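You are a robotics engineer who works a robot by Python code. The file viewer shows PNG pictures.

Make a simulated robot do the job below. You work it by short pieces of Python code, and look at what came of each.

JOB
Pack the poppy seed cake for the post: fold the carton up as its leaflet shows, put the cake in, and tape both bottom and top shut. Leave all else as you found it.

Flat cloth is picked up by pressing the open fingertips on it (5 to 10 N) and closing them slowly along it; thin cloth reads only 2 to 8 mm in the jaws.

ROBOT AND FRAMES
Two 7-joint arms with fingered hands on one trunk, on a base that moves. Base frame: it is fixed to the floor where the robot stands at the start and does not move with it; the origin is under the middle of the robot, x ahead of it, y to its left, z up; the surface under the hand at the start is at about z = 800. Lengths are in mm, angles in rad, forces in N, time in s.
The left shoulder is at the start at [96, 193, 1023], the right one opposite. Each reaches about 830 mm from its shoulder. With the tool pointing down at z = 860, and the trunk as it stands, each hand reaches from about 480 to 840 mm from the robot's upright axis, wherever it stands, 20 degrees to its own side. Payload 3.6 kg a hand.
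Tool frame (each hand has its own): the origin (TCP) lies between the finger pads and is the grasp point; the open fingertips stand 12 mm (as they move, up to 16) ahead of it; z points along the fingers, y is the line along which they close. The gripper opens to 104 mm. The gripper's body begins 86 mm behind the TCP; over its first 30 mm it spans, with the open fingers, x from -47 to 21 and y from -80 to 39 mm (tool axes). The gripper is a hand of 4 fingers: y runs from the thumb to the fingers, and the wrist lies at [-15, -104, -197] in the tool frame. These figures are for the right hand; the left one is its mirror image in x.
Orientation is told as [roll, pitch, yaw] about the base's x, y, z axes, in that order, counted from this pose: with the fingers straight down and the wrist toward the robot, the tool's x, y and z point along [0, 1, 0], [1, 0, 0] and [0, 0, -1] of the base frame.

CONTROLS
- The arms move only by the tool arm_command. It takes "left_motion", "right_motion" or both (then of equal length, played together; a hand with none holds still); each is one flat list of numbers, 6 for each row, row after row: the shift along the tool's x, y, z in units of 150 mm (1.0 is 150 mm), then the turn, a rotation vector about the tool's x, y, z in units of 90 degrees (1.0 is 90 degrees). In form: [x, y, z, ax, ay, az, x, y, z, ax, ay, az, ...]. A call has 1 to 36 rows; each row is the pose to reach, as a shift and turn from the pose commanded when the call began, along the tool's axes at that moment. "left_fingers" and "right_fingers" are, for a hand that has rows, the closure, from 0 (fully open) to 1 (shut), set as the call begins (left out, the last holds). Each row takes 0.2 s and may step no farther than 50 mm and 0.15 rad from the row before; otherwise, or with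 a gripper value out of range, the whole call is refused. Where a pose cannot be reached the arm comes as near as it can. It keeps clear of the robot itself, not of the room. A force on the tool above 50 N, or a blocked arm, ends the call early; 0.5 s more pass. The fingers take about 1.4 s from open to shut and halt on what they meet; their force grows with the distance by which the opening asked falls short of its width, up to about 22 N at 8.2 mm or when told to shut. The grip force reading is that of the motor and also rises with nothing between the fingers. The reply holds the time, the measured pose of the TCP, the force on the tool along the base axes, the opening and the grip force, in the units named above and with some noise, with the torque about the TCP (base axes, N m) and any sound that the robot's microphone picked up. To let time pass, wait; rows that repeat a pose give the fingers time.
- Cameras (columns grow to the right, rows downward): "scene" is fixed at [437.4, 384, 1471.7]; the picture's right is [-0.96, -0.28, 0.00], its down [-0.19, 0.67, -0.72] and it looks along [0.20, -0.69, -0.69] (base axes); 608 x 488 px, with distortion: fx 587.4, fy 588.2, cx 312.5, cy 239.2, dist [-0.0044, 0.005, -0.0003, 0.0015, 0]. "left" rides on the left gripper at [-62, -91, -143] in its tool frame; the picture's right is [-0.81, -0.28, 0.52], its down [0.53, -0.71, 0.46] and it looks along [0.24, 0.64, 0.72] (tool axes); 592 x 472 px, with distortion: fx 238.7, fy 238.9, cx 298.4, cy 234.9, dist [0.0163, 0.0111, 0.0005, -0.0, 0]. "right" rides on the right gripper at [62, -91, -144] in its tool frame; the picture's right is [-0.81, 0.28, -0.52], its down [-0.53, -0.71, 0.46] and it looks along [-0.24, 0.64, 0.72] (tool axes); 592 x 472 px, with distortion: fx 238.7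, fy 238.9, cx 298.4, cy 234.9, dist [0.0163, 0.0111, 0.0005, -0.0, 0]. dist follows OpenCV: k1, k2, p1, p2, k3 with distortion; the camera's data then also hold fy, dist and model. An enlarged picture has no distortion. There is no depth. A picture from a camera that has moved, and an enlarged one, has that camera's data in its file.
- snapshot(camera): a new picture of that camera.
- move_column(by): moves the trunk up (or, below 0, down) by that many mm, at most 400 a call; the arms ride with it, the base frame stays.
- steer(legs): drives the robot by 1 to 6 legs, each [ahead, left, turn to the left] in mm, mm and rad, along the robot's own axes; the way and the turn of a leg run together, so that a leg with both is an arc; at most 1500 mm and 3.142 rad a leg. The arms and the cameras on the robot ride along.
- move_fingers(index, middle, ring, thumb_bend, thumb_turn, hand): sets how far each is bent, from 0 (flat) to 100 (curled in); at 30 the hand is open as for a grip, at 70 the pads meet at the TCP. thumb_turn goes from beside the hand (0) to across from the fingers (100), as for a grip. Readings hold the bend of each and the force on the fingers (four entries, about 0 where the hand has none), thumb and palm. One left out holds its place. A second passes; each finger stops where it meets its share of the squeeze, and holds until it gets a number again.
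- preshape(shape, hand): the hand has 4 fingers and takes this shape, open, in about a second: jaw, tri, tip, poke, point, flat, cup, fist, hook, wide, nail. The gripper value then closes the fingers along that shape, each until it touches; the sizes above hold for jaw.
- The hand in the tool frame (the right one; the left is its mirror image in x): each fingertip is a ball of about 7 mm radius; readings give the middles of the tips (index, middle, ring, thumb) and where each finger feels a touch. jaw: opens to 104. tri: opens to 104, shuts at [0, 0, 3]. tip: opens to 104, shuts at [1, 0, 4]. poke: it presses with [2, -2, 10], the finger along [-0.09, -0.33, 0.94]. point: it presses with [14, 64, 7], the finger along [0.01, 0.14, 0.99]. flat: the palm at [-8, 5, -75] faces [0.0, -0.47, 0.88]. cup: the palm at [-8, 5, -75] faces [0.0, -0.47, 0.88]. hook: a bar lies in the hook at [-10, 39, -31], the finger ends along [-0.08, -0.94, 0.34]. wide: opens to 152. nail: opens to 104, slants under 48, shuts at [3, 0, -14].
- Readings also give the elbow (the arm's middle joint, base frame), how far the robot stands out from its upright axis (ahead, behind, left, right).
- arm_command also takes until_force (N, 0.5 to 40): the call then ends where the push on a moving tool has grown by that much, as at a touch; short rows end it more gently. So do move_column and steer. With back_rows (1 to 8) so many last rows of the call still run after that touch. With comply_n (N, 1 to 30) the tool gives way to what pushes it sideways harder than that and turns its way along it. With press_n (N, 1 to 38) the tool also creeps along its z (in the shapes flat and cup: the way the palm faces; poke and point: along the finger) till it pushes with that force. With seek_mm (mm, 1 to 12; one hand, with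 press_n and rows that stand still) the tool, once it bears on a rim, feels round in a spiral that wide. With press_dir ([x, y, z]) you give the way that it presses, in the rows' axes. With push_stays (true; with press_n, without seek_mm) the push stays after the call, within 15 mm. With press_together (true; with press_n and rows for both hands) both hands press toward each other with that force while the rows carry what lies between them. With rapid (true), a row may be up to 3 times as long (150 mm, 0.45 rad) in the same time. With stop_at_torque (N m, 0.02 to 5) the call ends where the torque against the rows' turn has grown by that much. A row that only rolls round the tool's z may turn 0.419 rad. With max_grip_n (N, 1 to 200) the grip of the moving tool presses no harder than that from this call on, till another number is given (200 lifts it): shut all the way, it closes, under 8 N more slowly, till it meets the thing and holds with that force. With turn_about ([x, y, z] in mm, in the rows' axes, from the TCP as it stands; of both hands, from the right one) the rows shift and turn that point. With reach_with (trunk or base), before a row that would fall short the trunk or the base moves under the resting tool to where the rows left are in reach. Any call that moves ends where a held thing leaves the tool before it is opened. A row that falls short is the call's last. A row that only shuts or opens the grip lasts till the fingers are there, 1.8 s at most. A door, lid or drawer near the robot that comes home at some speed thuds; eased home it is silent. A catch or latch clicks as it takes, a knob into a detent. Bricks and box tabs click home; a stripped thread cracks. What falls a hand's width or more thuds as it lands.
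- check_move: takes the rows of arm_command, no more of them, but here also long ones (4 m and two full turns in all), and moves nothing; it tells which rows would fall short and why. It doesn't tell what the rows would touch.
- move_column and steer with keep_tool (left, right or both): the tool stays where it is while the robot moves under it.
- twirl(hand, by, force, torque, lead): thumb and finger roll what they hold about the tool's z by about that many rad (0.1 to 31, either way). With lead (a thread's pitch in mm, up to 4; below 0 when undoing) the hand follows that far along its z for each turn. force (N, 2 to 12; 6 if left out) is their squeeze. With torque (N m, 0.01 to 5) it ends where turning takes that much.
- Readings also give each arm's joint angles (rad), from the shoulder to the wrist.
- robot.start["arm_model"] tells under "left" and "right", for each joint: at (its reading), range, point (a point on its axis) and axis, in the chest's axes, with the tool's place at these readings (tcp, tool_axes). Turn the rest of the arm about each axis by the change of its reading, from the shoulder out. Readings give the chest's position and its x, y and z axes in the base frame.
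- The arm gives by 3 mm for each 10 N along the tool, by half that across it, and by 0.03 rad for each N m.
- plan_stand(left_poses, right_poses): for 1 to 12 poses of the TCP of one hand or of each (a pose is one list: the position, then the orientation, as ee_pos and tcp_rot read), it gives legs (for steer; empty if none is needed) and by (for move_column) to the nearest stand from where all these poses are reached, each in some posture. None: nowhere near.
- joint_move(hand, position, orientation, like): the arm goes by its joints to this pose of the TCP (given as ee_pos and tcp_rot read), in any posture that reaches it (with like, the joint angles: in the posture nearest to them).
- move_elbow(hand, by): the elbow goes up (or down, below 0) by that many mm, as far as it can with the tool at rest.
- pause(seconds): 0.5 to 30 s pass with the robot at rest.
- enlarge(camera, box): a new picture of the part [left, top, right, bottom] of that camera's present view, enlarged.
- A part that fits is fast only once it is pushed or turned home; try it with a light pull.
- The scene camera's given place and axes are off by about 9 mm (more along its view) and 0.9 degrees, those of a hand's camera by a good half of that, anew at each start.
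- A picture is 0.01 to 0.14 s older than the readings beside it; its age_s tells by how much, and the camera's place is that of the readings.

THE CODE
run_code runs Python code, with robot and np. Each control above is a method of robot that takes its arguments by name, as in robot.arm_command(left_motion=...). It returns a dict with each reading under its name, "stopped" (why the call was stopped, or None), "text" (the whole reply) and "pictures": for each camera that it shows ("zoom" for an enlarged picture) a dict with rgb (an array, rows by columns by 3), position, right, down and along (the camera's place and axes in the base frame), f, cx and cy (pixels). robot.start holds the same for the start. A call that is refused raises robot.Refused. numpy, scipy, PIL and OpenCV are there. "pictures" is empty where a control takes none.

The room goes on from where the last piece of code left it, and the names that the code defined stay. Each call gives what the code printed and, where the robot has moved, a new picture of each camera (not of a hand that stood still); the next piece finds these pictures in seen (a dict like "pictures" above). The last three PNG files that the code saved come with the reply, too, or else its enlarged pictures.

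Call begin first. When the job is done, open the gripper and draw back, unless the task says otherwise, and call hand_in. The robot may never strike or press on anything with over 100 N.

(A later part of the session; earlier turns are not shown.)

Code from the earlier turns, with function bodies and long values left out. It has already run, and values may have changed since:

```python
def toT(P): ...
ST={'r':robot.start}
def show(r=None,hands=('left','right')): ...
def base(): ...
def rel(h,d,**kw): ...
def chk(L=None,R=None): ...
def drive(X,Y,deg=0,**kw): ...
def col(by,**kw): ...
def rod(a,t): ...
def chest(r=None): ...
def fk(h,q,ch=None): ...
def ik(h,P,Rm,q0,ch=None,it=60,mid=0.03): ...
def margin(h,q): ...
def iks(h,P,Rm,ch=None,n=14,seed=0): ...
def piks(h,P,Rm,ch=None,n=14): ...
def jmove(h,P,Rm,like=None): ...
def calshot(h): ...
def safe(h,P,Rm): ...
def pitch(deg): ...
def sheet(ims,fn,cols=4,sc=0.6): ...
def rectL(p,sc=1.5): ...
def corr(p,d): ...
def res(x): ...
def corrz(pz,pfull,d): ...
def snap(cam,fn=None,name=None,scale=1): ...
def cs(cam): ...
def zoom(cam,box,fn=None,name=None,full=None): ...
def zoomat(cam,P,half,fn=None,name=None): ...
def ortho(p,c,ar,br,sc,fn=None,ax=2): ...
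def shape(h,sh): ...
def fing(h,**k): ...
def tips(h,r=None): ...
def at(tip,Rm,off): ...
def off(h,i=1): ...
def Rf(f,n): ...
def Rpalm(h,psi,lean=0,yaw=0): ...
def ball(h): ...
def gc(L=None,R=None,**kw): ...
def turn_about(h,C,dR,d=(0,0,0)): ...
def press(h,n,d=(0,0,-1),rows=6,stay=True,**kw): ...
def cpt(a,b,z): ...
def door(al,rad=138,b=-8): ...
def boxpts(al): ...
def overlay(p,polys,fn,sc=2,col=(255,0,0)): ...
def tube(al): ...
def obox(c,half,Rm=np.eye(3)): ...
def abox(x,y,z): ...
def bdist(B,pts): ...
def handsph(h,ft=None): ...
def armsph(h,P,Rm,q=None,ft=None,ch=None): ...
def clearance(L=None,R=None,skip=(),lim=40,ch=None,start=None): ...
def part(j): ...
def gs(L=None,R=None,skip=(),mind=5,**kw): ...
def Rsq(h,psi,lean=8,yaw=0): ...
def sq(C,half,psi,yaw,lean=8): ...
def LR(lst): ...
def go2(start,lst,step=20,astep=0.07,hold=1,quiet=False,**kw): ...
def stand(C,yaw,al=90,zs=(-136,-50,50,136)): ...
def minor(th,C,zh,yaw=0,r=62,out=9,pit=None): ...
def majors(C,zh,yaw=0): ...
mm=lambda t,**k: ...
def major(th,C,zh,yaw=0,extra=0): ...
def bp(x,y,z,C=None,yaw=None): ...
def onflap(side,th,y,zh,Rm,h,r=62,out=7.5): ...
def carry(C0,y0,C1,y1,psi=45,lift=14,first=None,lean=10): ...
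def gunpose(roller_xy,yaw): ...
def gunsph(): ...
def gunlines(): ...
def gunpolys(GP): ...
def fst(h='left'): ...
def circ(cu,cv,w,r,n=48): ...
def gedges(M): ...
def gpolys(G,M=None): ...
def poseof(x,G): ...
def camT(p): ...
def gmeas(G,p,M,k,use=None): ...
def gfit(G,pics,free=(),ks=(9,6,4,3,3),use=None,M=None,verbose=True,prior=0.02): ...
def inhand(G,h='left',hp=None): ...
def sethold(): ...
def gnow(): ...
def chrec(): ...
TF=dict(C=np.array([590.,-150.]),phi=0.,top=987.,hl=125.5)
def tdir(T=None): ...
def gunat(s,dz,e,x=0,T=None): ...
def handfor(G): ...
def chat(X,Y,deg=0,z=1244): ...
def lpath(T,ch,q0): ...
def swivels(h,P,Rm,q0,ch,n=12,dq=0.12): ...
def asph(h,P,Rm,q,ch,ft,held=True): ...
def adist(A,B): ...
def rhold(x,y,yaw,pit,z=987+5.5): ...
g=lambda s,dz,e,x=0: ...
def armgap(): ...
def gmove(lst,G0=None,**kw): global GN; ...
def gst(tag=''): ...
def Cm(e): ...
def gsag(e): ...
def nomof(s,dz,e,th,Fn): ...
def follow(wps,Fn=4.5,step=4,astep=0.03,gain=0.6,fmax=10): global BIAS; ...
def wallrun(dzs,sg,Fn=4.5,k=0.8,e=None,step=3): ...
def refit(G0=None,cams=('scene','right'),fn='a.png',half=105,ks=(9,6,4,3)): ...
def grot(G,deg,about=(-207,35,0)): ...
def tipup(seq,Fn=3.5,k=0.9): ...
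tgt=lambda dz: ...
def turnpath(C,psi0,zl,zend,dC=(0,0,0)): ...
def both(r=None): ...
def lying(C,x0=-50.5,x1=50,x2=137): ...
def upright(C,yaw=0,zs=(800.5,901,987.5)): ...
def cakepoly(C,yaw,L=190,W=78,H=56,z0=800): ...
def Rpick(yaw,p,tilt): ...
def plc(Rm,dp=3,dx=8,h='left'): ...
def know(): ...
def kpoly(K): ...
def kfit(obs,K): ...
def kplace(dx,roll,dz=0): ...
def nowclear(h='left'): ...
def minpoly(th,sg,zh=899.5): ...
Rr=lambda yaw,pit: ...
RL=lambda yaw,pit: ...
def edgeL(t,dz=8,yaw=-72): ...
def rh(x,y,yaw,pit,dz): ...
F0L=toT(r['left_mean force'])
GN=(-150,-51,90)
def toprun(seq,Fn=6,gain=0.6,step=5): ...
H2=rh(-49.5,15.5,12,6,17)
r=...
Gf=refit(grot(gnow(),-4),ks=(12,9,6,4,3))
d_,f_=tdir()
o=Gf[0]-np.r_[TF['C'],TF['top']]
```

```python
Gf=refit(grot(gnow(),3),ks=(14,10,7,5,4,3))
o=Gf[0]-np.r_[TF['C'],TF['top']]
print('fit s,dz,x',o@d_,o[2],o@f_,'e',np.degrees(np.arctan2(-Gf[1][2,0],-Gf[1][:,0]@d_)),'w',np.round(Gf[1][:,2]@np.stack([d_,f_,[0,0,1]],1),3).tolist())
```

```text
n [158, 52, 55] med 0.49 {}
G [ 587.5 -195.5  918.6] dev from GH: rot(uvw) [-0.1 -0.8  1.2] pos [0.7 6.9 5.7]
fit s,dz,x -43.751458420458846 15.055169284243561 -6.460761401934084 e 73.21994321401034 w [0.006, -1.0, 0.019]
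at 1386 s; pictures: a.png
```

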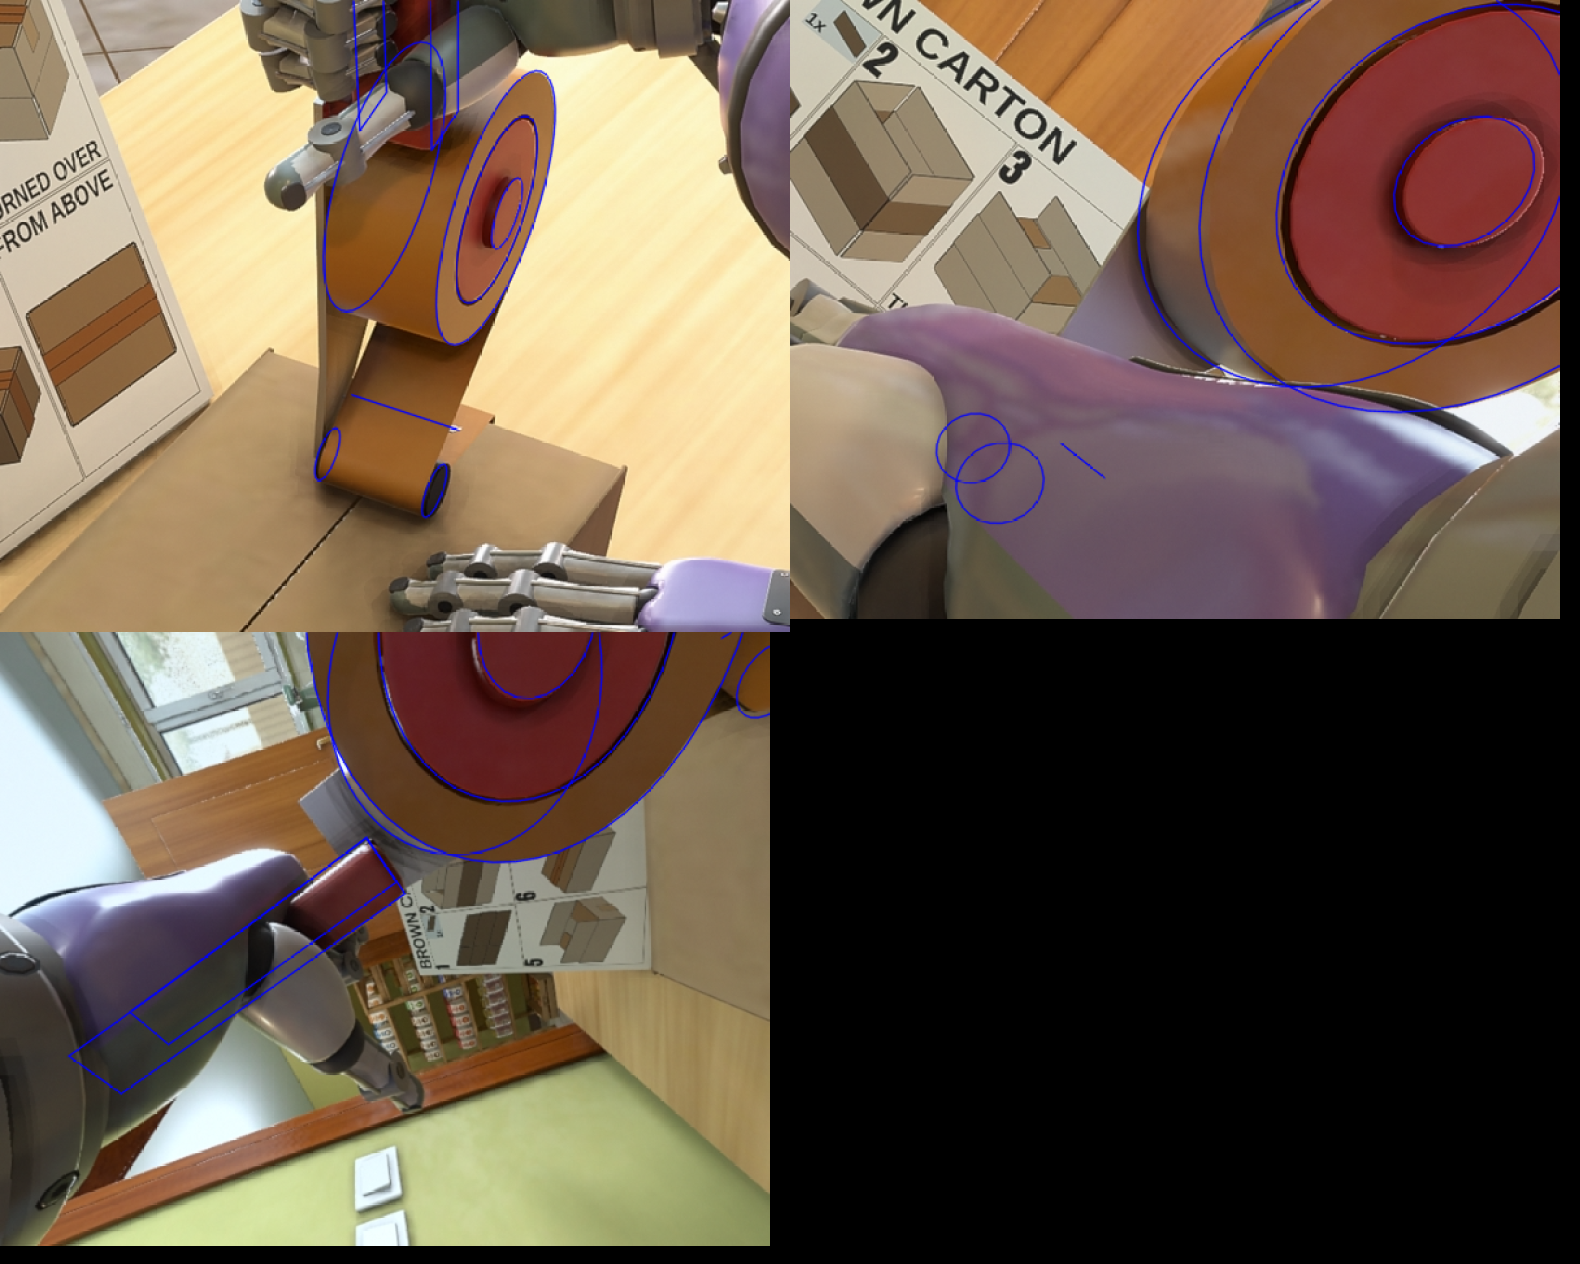

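```python
r=gmove([(-15,11.7,74,1.5),(5,11.5,72,3.0)],step=5,astep=0.02,hold=2)
TF['C']=TF['C']+3.0*f_[:2]; GN=GN[:3]
def toprun(seq,Fn=6,gain=0.6,step=5):
    for s_,e,ff in seq:
        F=toT(ST['r']['left_mean force'])-F0L
        c=0.5*np.sin(np.radians(e))**2+3.0*np.cos(np.radians(e))**2
        dz=GN[1]+np.clip(gain*(F[2]-Fn)*c,-3,2.5)+ff
        r=gmove([(s_,dz,e)],step=step,astep=0.02,hold=2)
        F=toT(r['left_mean force'])-F0L
        if r['stopped'] or np.linalg.norm(F)>12 or F[2]<3.0: print('STOP'); return r
    return r
F=toT(r['left_mean force'])-F0L
if 3<F[2]<12: r=toprun([(30,69,-0.7),(55,66,-0.8),(80,62,-1.1),(103,58,-1.2)],Fn=6.5,step=6)
zs1=zoomat('scene',np.array([590,-100,910.]),120,'a.png')
```

```text
[5.0, 11.5, 72.0, 3.0] s -1.6 dz 11.0 x 2.6 e 70.5 F [ 0.1 -0.9  6.1] M [-0.3, 0.01, -0.01] ff [19.0, 8.4, 7.9] | R [ 1.4  0.  15.9] gap 22  ['heard: rip, rip']
[30.0, 10.6, 69.0] s 24.6 dz 10.2 x -0.3 e 67.6 F [ 0.1 -0.5  6.9] M [-0.42, 0.04, -0.01] ff [18.9, 8.5, 8.4] | R [ 1.8  0.3 15.4] gap 18  ['heard: rip']
[55.0, 10.0, 66.0] s 49.0 dz 9.8 x -2.9 e 64.4 F [ 0.3 -0.3  6.1] M [-0.4, 0.02, -0.01] ff [19.2, 8.6, 8.3] | R [ 0.8 -0.1 15.9] gap 28  ['heard: rip']
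[80.0, 8.7, 62.0] s 75.0 dz 10.6 x -1.3 e 60.6 F [ 0.2 -0.8  5.6] M [-0.39, -0.06, 0.05] ff [18.9, 8.8, 8.3] | R [ 1.1 -0.  16. ] gap 45  ['heard: rip, rip']
[103.0, 6.8, 58.0] s 97.9 dz 7.4 x -2.1 e 56.3 F [0.4 0.1 6.4] M [-0.42, 0.02, 0.0] ff [19.1, 8.7, 8.3] | R [ 0.2 -0.8 14.4] gap 60  ['heard: rip']
at 1398 s; pictures: scene, left, a.png
```

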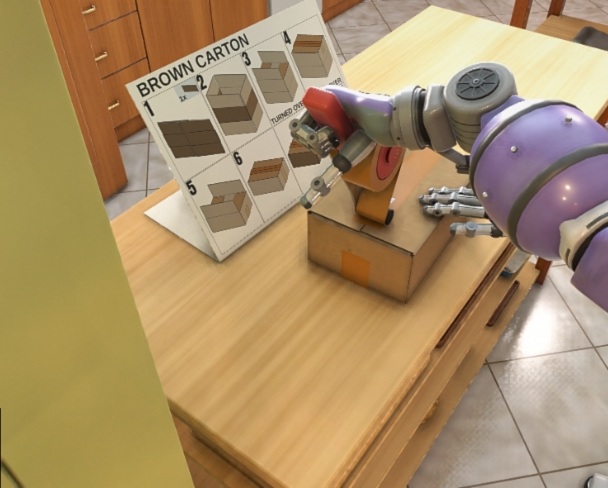

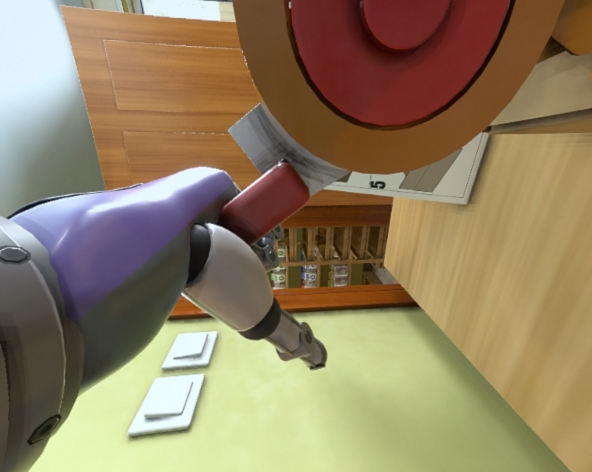

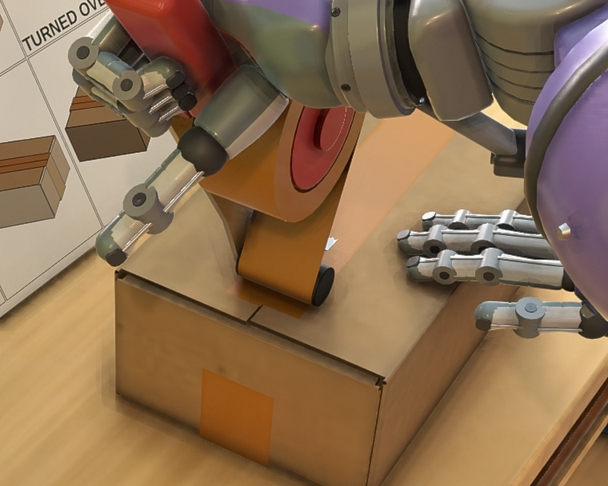

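```python
clearance(L=[g(125,0,38),g(135,-10,24),g(130,-66,24),g(130,-66,55)],skip=('carton',),lim=70); chk(L=[g(125,0,38),g(135,-10,24),g(130,-66,24),g(130,-66,55)])
r=toprun([(111,52,-1.5),(117,46,-1.6),(121,40,-1.6),(123,34,-1.5),(124,29,-1.0),(125,25,-0.8)],Fn=5.2,step=4)
Gf=refit(grot(gnow(),3),ks=(14,10,7,5,4,3))
o=Gf[0]-np.r_[TF['C'],TF['top']]
print('fit s,dz,x',o@d_,o[2],o@f_,'e',np.degrees(np.arctan2(-Gf[1][2,0],-Gf[1][:,0]@d_)))
```

```text
clear: {('left', 'table'): (21, 4, 'held'), ('both', 'arms'): (65, 1, 'held/finger')}
every row is in reach
left fingertips at the last pose, as now bent (base frame): [[580.0, -124.0, 1020.0], [582.0, -116.0, 1031.0], [582.0, -106.0, 1044.0], [594.0, -60.0, 980.0]]
[111.0, 6.4, 52.0] s 106.8 dz 6.2 x -1.9 e 50.4 F [ 0.4 -0.2  4.8] M [-0.4, 0.0, -0.03] ff [18.8, 8.8, 8.5] | R [ 1.2 -0.  16.4] gap 66  []
[117.0, 4.3, 46.0] s 112.3 dz 5.5 x -0.4 e 44.6 F [ 0.3 -0.4  5. ] M [-0.41, -0.02, -0.02] ff [18.7, 8.9, 8.7] | R [ 1.4  0.5 16. ] gap 72  []
[121.0, 2.5, 40.0] s 116.0 dz 3.4 x -0.2 e 38.2 F [0.3 0.2 5.4] M [-0.45, -0.05, -0.02] ff [18.7, 9.1, 9.1] | R [ 0.3 -0.4 16.1] gap 75  ['heard: rip']
[123.0, 1.3, 34.0] s 120.1 dz 2.2 x -2.1 e 32.5 F [0.4 0.1 5.5] M [-0.57, -0.01, 0.05] ff [18.8, 9.3, 9.6] | R [ 1.5 -0.2 16. ] gap 78  []
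[124.0, 0.7, 29.0] s 121.9 dz -0.6 x 1.0 e 27.9 F [-0.3 -0.5  4.6] M [-0.62, -0.02, -0.02] ff [18.4, 9.7, 10.2] | R [ 0.9  0.6 16.1] gap 81  []
[125.0, -1.0, 25.0] s 120.3 dz -1.4 x 0.1 e 23.6 F [0.2 0.5 5.6] M [-0.7, 0.07, 0.01] ff [18.7, 9.7, 10.0] | R [ 0.1 -0.4 13.6] gap 79  []
n [145, 59, 28] med 0.31 {}
G [583.2 -41.3 916.4] dev from GH: rot(uvw) [-0.1 -1.3  5.2] pos [ 3.2 17.   6. ]
fit s,dz,x 110.49646975753829 12.861053345055325 -5.895342594490243 e 18.472316623560438
at 1410 s; pictures: scene, left, a.png
```

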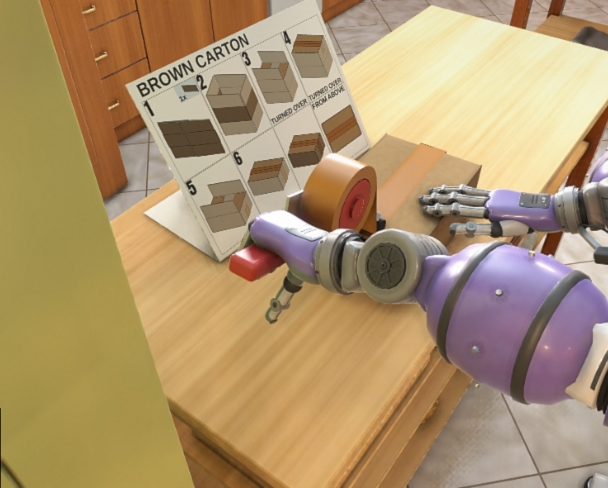

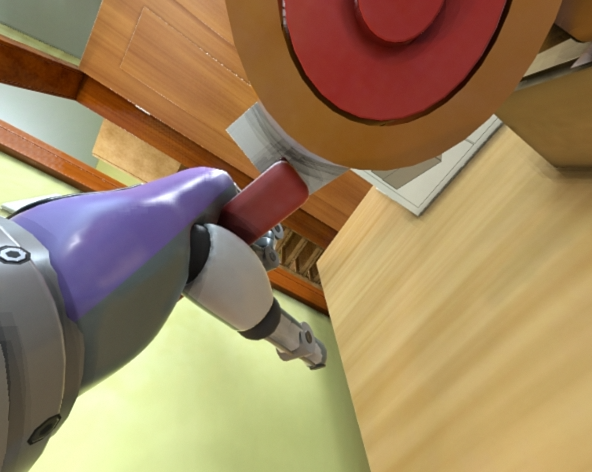

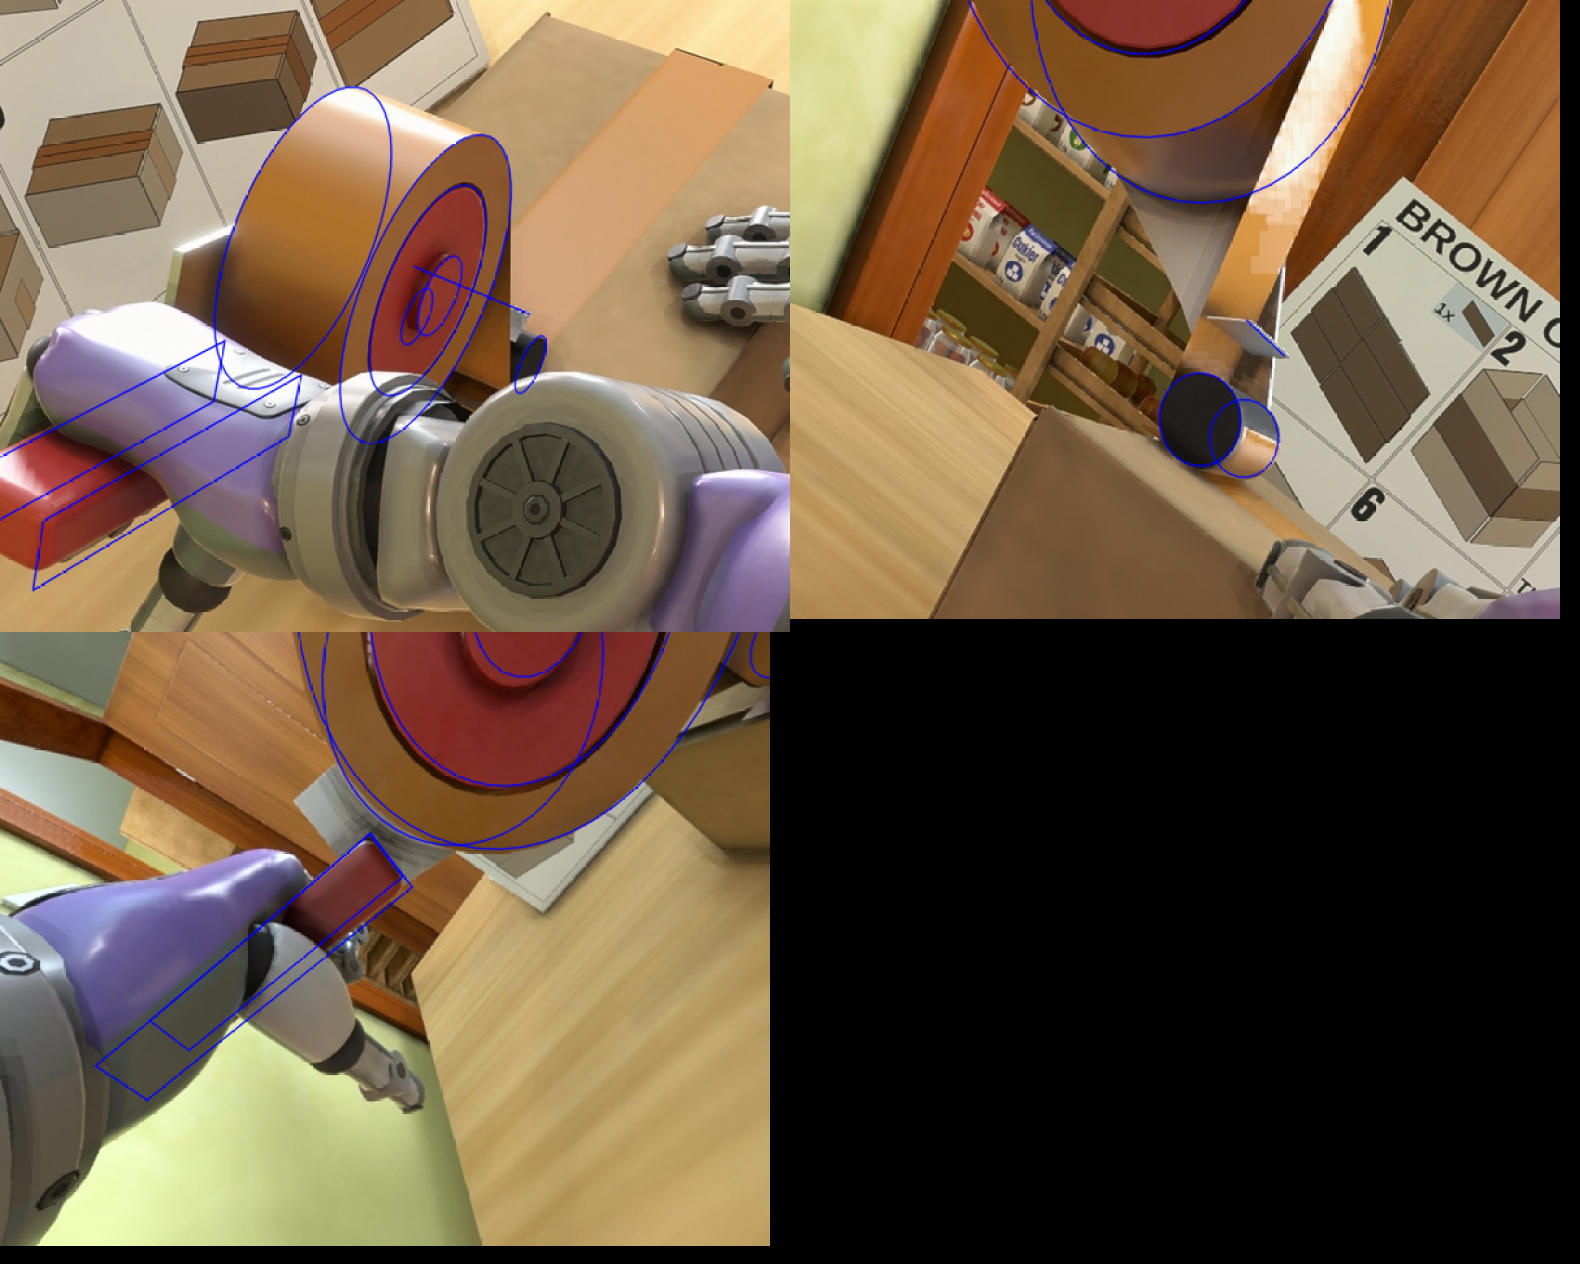

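```python
TF['C']=TF['C']; 
for k in [(132,-1,25),(138,-1,25),(141,-1.5,25),(143.5,-2.5,25),(145.5,-3.5,25),(147,-4.5,25),(148.5,-6,25)]:
    r=gmove([k],step=1.8,hold=3)
    F=toT(r['left_mean force'])-F0L
    if r['stopped'] or np.linalg.norm(F)>10 or F[2]<1.8: break
zr=zoomat('right',np.array([580,-25,900.]),55,'a.png')
```

```text
[132, -1, 25] s 130.3 dz -1.4 x 0.4 e 23.8 F [ 0.2 -0.1  5. ] M [-0.59, -0.02, -0.02] ff [18.5, 9.9, 10.2] | R [ 1.1  0.3 16. ] gap 87  []
[138, -1, 25] s 133.6 dz -1.2 x 0.5 e 23.7 F [-0.2 -0.   5.3] M [-0.71, -0.02, -0.01] ff [18.7, 9.9, 10.4] | R [ 1.1  0.1 16.9] gap 90  []
[141.0, -1.5, 25.0] s 139.3 dz -2.4 x -0.3 e 23.3 F [0.  2.6 6.2] M [-0.84, 0.01, -0.12] ff [18.9, 9.2, 9.2] | R [-0.3 -0.7 13.5] gap 96  []
[143.5, -2.5, 25.0] s 142.0 dz -4.1 x -0.7 e 23.6 F [-0.1  5.5  6.8] M [-0.77, -0.02, -0.18] ff [19.4, 8.0, 8.1] | R [ 0.3 -0.9 16.9] gap 98  []
[145.5, -3.5, 25.0] s 142.1 dz -5.0 x 0.6 e 23.6 F [0.1 4.1 6.3] M [-0.68, -0.01, -0.09] ff [19.4, 8.3, 8.8] | R [ 0.1 -0.1 15.1] gap 100  []
[147.0, -4.5, 25.0] s 147.6 dz -12.3 x 1.2 e 25.1 F [0.1 2.3 3.3] M [0.47, -0.16, -0.01] ff [19.6, 8.0, 6.7] | R [ 0.4 -0.2 16.2] gap 106  []
[148.5, -6.0, 25.0] s 150.2 dz -14.9 x 2.2 e 25.4 F [ 0.3 -0.   0.2] M [0.44, -0.17, -0.01] ff [19.5, 8.0, 6.7] | R [ 0.2 -0.3 16.1] gap 109  []
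at 1422 s; pictures: scene, left, a.png
```

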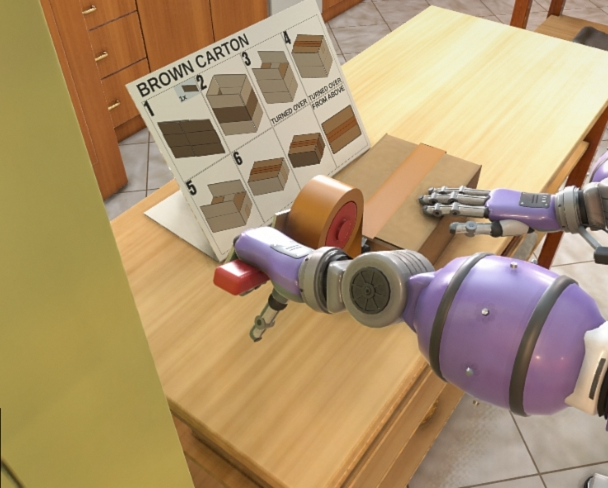

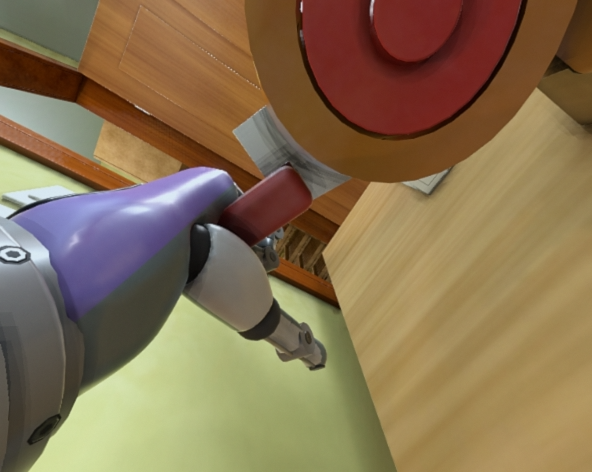

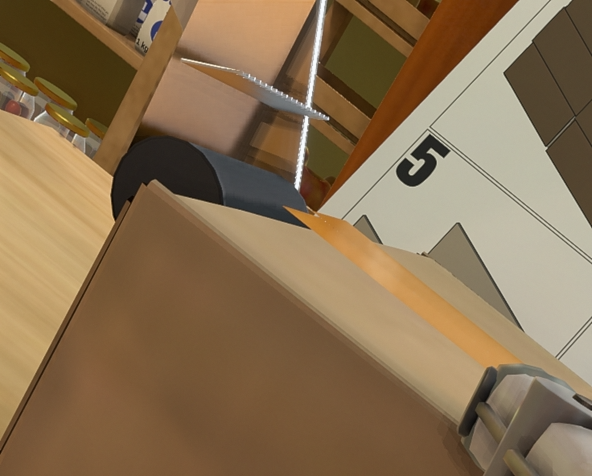

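```python
r=gmove([(142,-2,25)],step=1.5,hold=3)
for i in range(6):
    F=toT(r['left_mean force'])-F0L
    if F@d_>5.2 or r['stopped']: break
    r=wallrun([-2],+1,Fn=6,k=0.7,step=1.5)
Gf=refit(gnow(),ks=(14,10,7,5,4,3))
o=Gf[0]-np.r_[TF['C'],TF['top']]
print('fit s,dz,x',o@d_,o[2],o@f_,'e',np.degrees(np.arctan2(-Gf[1][2,0],-Gf[1][:,0]@d_)))
```

```text
[142, -2, 25] s 144.0 dz -9.4 x 1.4 e 25.4 F [0.1 0.5 0. ] M [0.56, -0.13, 0.02] ff [20.2, 8.1, 6.3] | R [ 0.2 -0.4 16.3] gap 102  []
[139.5, -2.0, 25.0] s 142.2 dz -11.3 x 0.0 e 25.7 F [0.1 2.5 0.1] M [0.61, -0.15, -0.06] ff [20.5, 8.7, 6.3] | R [ 0.5 -0.2 16. ] gap 100  []
[137.0, -2.0, 25.0] s 140.4 dz -11.3 x 0.9 e 25.8 F [0.2 4.4 0.2] M [0.71, -0.12, -0.13] ff [21.1, 9.5, 6.2] | R [ 0.2 -0.9 16.5] gap 99  ['heard: rip']
[135.9, -2.0, 25.0] s 139.1 dz -11.7 x 1.3 e 25.8 F [-0.1  4.4  0.2] M [0.67, -0.14, -0.17] ff [21.1, 9.6, 6.2] | R [ 0.  -0.4 15.8] gap 98  []
[134.8, -2.0, 25.0] s 138.6 dz -11.5 x 0.3 e 25.9 F [-0.1  4.7 -0.1] M [0.77, -0.07, -0.12] ff [21.2, 9.8, 6.1] | R [ 0.2 -1.4 15.9] gap 97  []
[133.9, -2.0, 25.0] s 138.0 dz -10.4 x 2.4 e 25.9 F [-0.2  5.   0.3] M [0.76, -0.1, -0.13] ff [21.5, 10.1, 6.1] | R [ 0.3 -0.3 16. ] gap 97  []
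[133.2, -2.0, 25.0] s 137.5 dz -10.8 x 2.3 e 26.0 F [-0.3  5.5  0.6] M [0.79, -0.08, -0.14] ff [21.6, 10.1, 6.1] | R [ 0.9 -0.3 16.1] gap 97  []
n [126, 51, 62] med 0.5 {}
G [586.3 -20.2 892.1] dev from GH: rot(uvw) [ 0.1 -0.5  3.7] pos [5.7 2.2 4.1]
fit s,dz,x 131.45386745369103 -11.379742651939978 -1.7781082430491482 e 22.289164567834685
at 1429 s; pictures: scene, left, a.png
```

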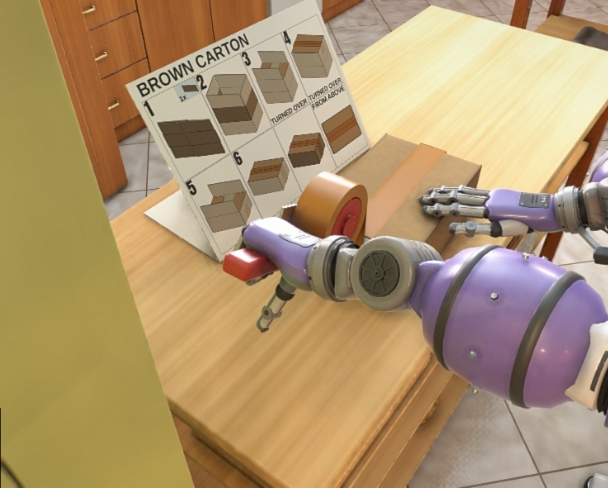

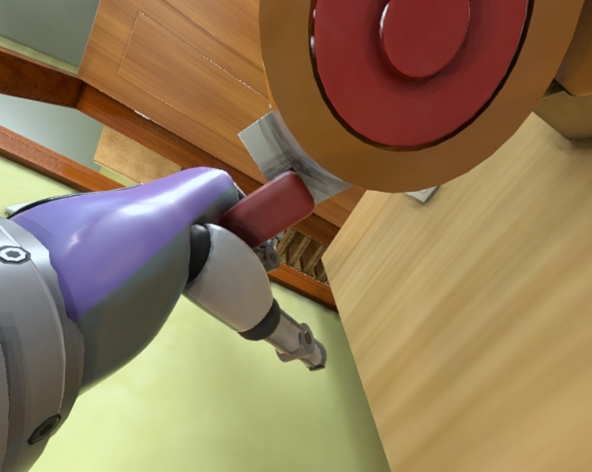

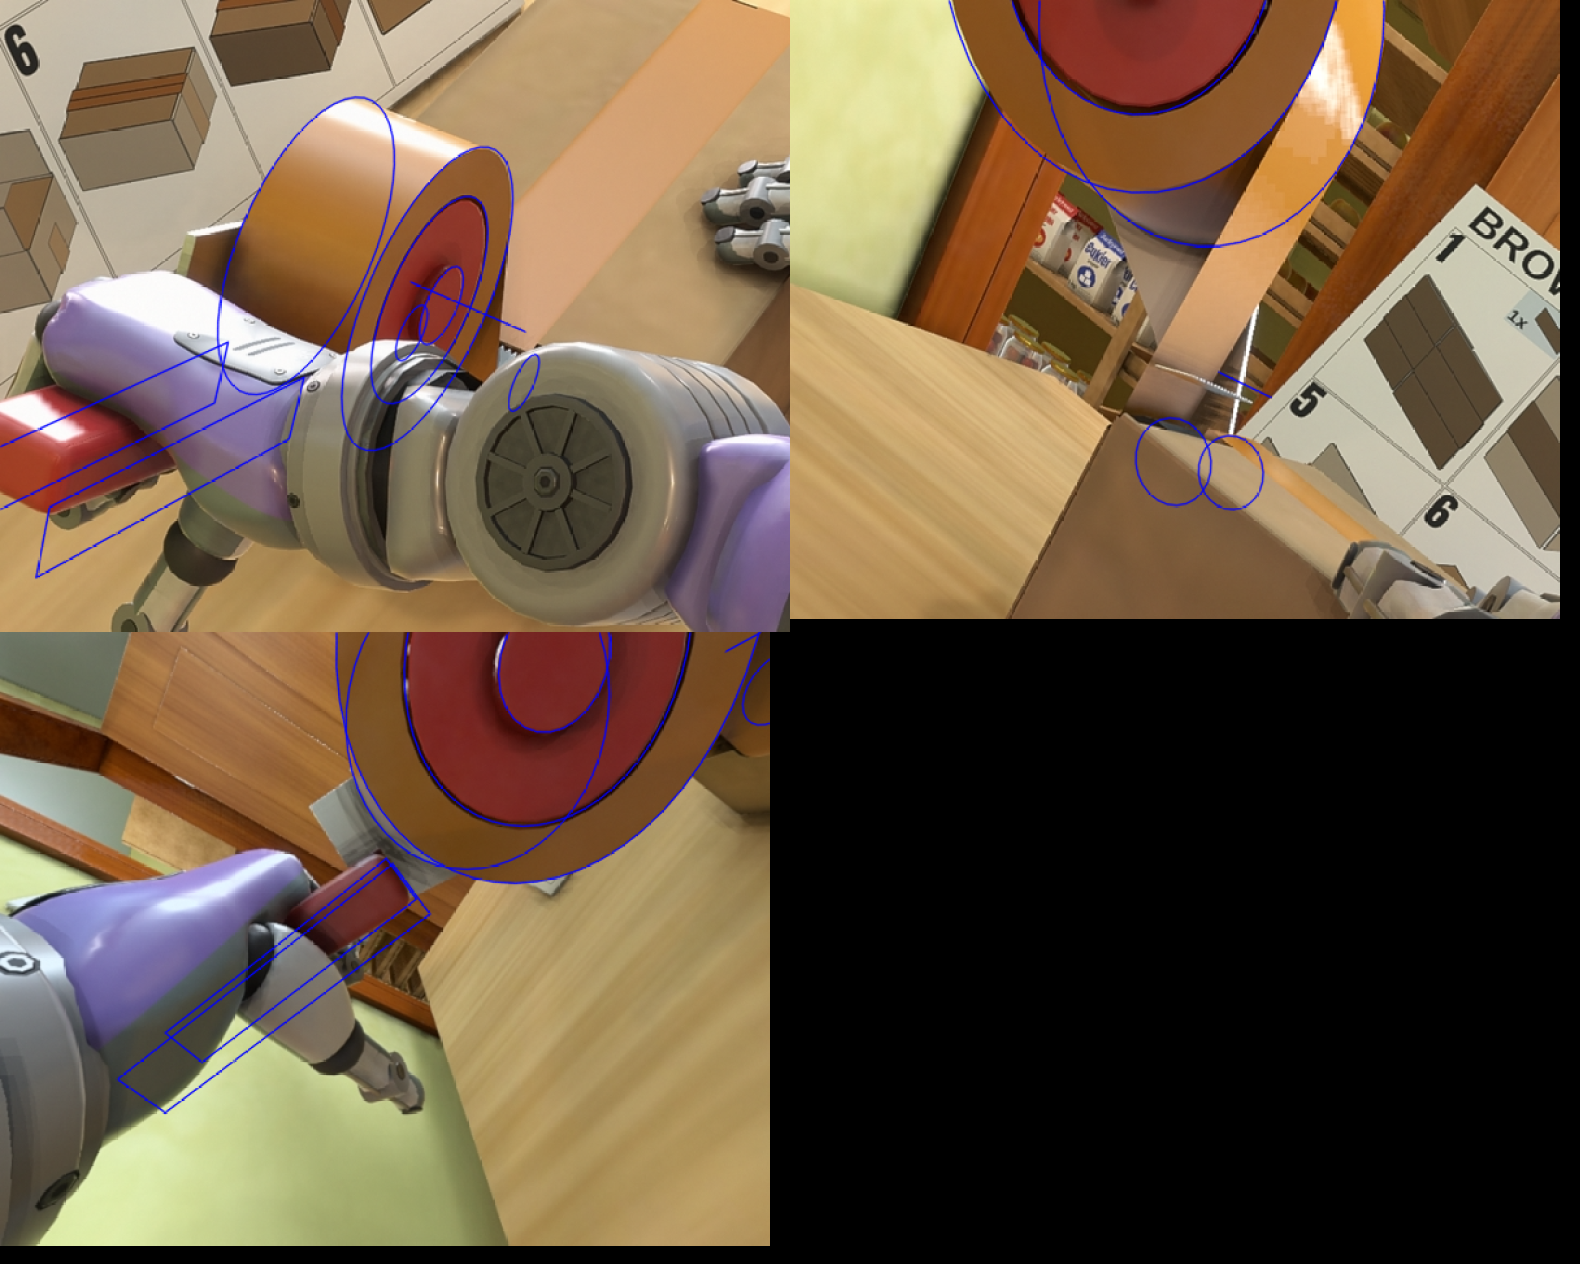

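```python
r=wallrun([-8,-16,-26,-36,-46],+1,Fn=6,k=0.8,step=3)
z2=zoomat('scene',np.array([587,-22,860.]),80,'a.png'); z3=zoomat('left',np.array([590,-20,850.]),70,'b.png'); nowclear('left')
```

```text
[132.8, -8.0, 25.0] s 137.9 dz -18.2 x 1.8 e 26.0 F [-0.2  5.7 -0.5] M [0.78, -0.12, -0.13] ff [21.4, 10.2, 6.2] | R [ 0.  -0.2 16.6] gap 98  ['heard: rip']
[132.5, -16.0, 25.0] s 136.5 dz -25.2 x 0.8 e 26.0 F [-0.4  5.3  0.5] M [0.79, -0.1, -0.16] ff [21.8, 10.4, 6.2] | R [ 0.  -0.5 15.9] gap 98  []
[132.0, -26.0, 25.0] s 136.4 dz -35.5 x 1.5 e 26.0 F [-0.3  6.1  0.3] M [0.83, -0.14, -0.1] ff [22.1, 10.6, 6.3] | R [ 0.2 -0.8 16.7] gap 102  ['heard: rip']
[132.0, -36.0, 25.0] s 135.3 dz -46.7 x 2.0 e 26.0 F [-0.2  5.7  0.8] M [0.79, -0.09, -0.18] ff [21.8, 10.4, 6.2] | R [ 0.4 -0.8 16.3] gap 107  ['heard: snap, rip']
[131.8, -46.0, 25.0] s 136.1 dz -56.2 x 0.2 e 26.1 F [-0.   5.7  0.7] M [0.78, -0.07, -0.09] ff [22.3, 10.6, 6.1] | R [ 0.3 -0.5 15.9] gap 110  ['heard: rip']
[('table', 35, 'held'), ('carton', -1, 'held')]
at 1436 s; pictures: scene, left, a.png, b.png
```

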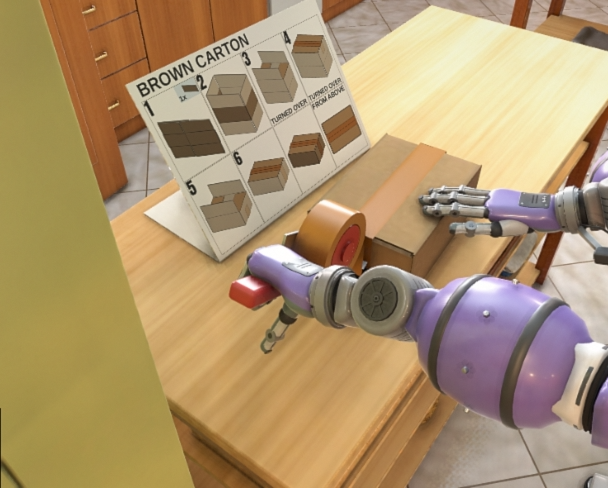

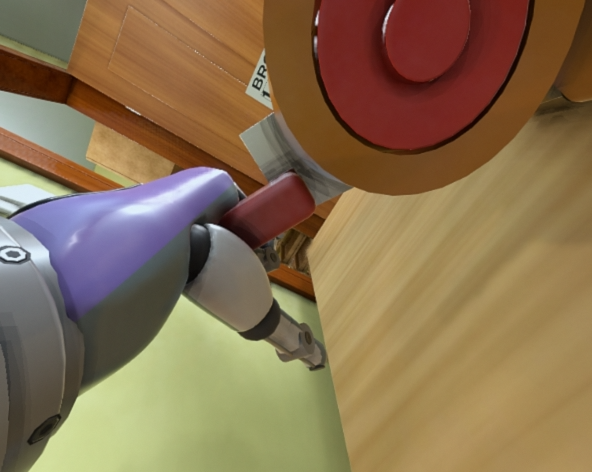

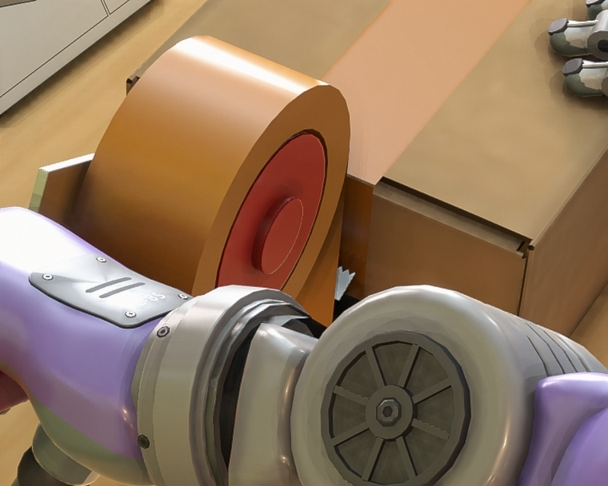

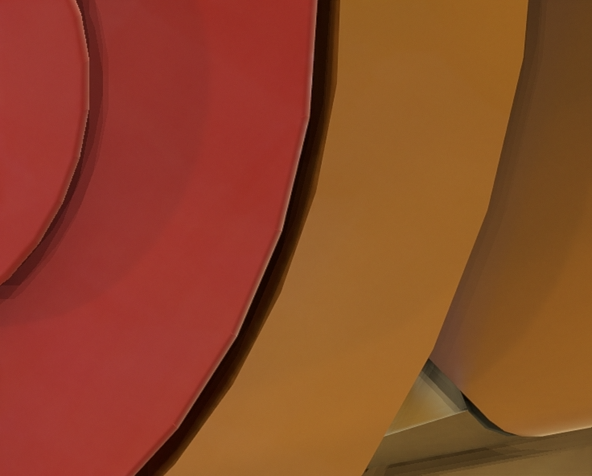

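```python
r=tipup([(-1.0,-46,31),(-1.5,-46,37),(-1.0,-46,42),(-0.7,-46,46),(-0.5,-46,50),(-0.5,-46,53)],Fn=3.8)
z2=zoomat('scene',np.array([587,-22,860.]),80,'a.png')
```

```text
[132.5, -46.0, 31.0] s 135.8 dz -56.0 x 0.7 e 31.9 F [-0.2  3.6  0.5] M [0.76, -0.1, -0.11] ff [21.0, 10.2, 6.5] | R [-0.3 -0.4 15.7] gap 110  []
[130.9, -46.0, 37.0] s 134.1 dz -56.1 x 0.2 e 38.2 F [-0.   3.4 -0.1] M [0.89, -0.13, -0.01] ff [21.8, 10.4, 6.4] | R [ 0.1 -0.7 15.7] gap 106  ['heard: rip']
STOP
at 1440 s; pictures: scene, right, left, a.png
```

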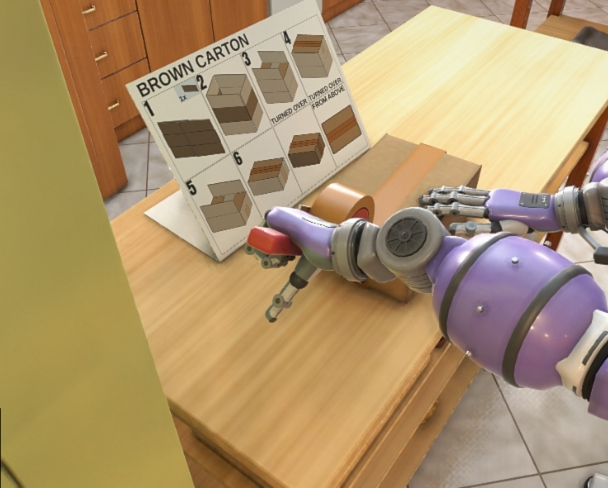

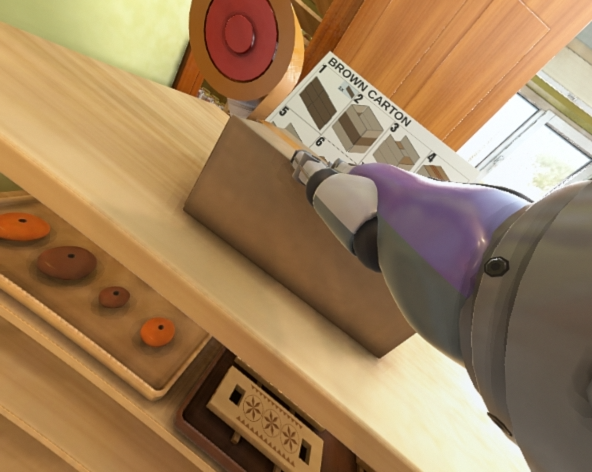

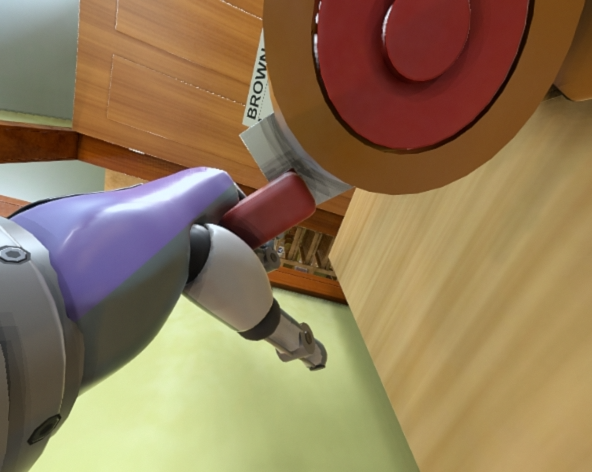

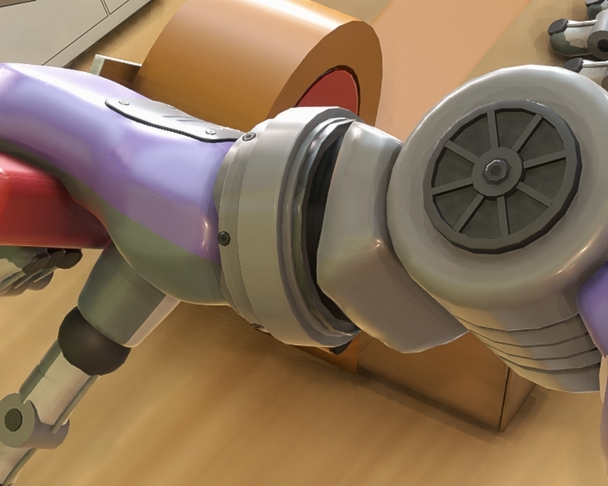

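```python
def tipup(seq,Fn=3.5,k=0.9):
    for ds0,dz,e in seq:
        F=toT(ST['r']['left_mean force'])-F0L; d,f=tdir()
        ds=ds0-np.clip(k*(Fn-(F@d)),-2.5,2.5)
        r=gmove([(GN[0]+ds,dz,e)],step=4,astep=0.025,hold=2)
        F=toT(r['left_mean force'])-F0L
        if r['stopped'] or np.linalg.norm(F)>10 or any('snap' in l for l in r['text'].split('\n') if 'heard' in l): print('STOP'); return r
    return r
r=tipup([(-0.7,-45,41),(-0.7,-44,45),(-0.5,-43,48),(-0.5,-42,51),(-0.3,-41,54)],Fn=3.8)
zr=zoomat('right',np.array([580,-15,920.]),70,'a.png')
```

```text
[129.8, -45.0, 41.0] s 134.4 dz -53.9 x 2.0 e 42.1 F [-0.2  2.9 -0.2] M [0.89, -0.08, -0.15] ff [21.8, 10.6, 6.3] | R [ 0.7 -0.6 16. ] gap 103  []
[128.3, -44.0, 45.0] s 133.8 dz -54.1 x 1.0 e 46.3 F [ 0.3  3.3 -0.5] M [0.93, -0.07, -0.11] ff [21.9, 10.6, 6.3] | R [ 0.4 -0.2 15.6] gap 96  ['heard: snap']
STOP
at 1444 s; pictures: scene, right, left, a.png
```

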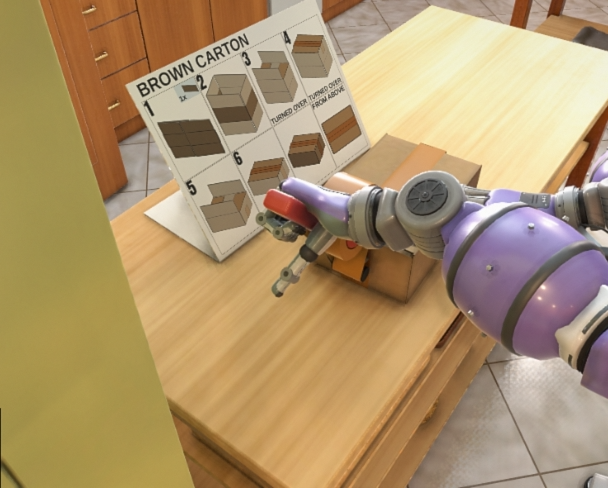

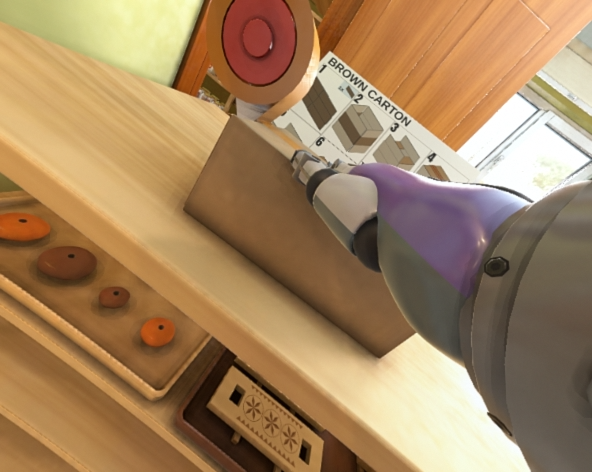

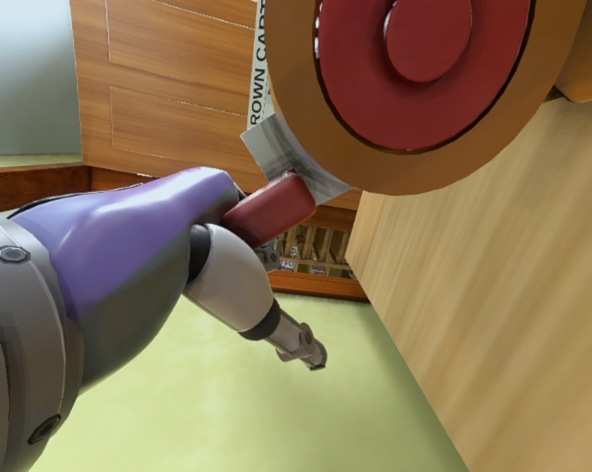

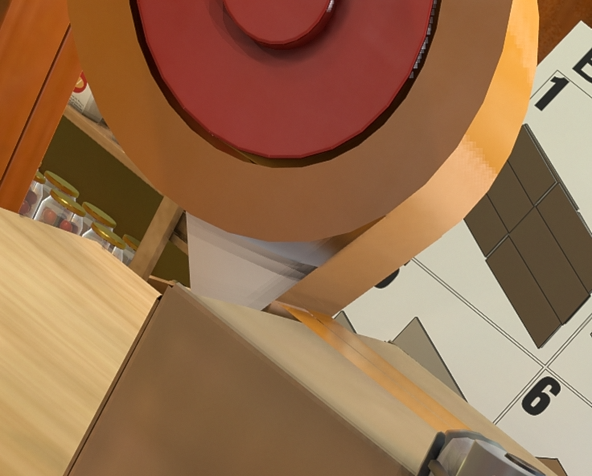

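```python
r=gmove([(150,-44,45)],step=5,hold=2)
r=gmove([(190,-25,55),(200,120,70)],step=20,astep=0.06,hold=2)
r=gmove([(-20,200,80)],step=25,astep=0.06,hold=2) if False else r
z2=zoomat('scene',np.array([587,-25,860.]),55,'a.png',name='legL')
```

```text
[150, -44, 45] s 148.6 dz -47.9 x -0.2 e 44.7 F [ 0.3  0.2 -0.1] M [0.54, -0.14, -0.01] ff [19.5, 8.8, 7.5] | R [ 0.1 -0.1 16.3] gap 112  []
[200, 120, 70] s 198.4 dz 116.0 x -0.7 e 69.3 F [-0.2  0.1 -0.2] M [0.44, -0.13, -0.01] ff [19.5, 8.5, 7.4] | R [ 0.4  0.1 16. ] gap 184  []
at 1449 s; pictures: scene, left, a.png
```

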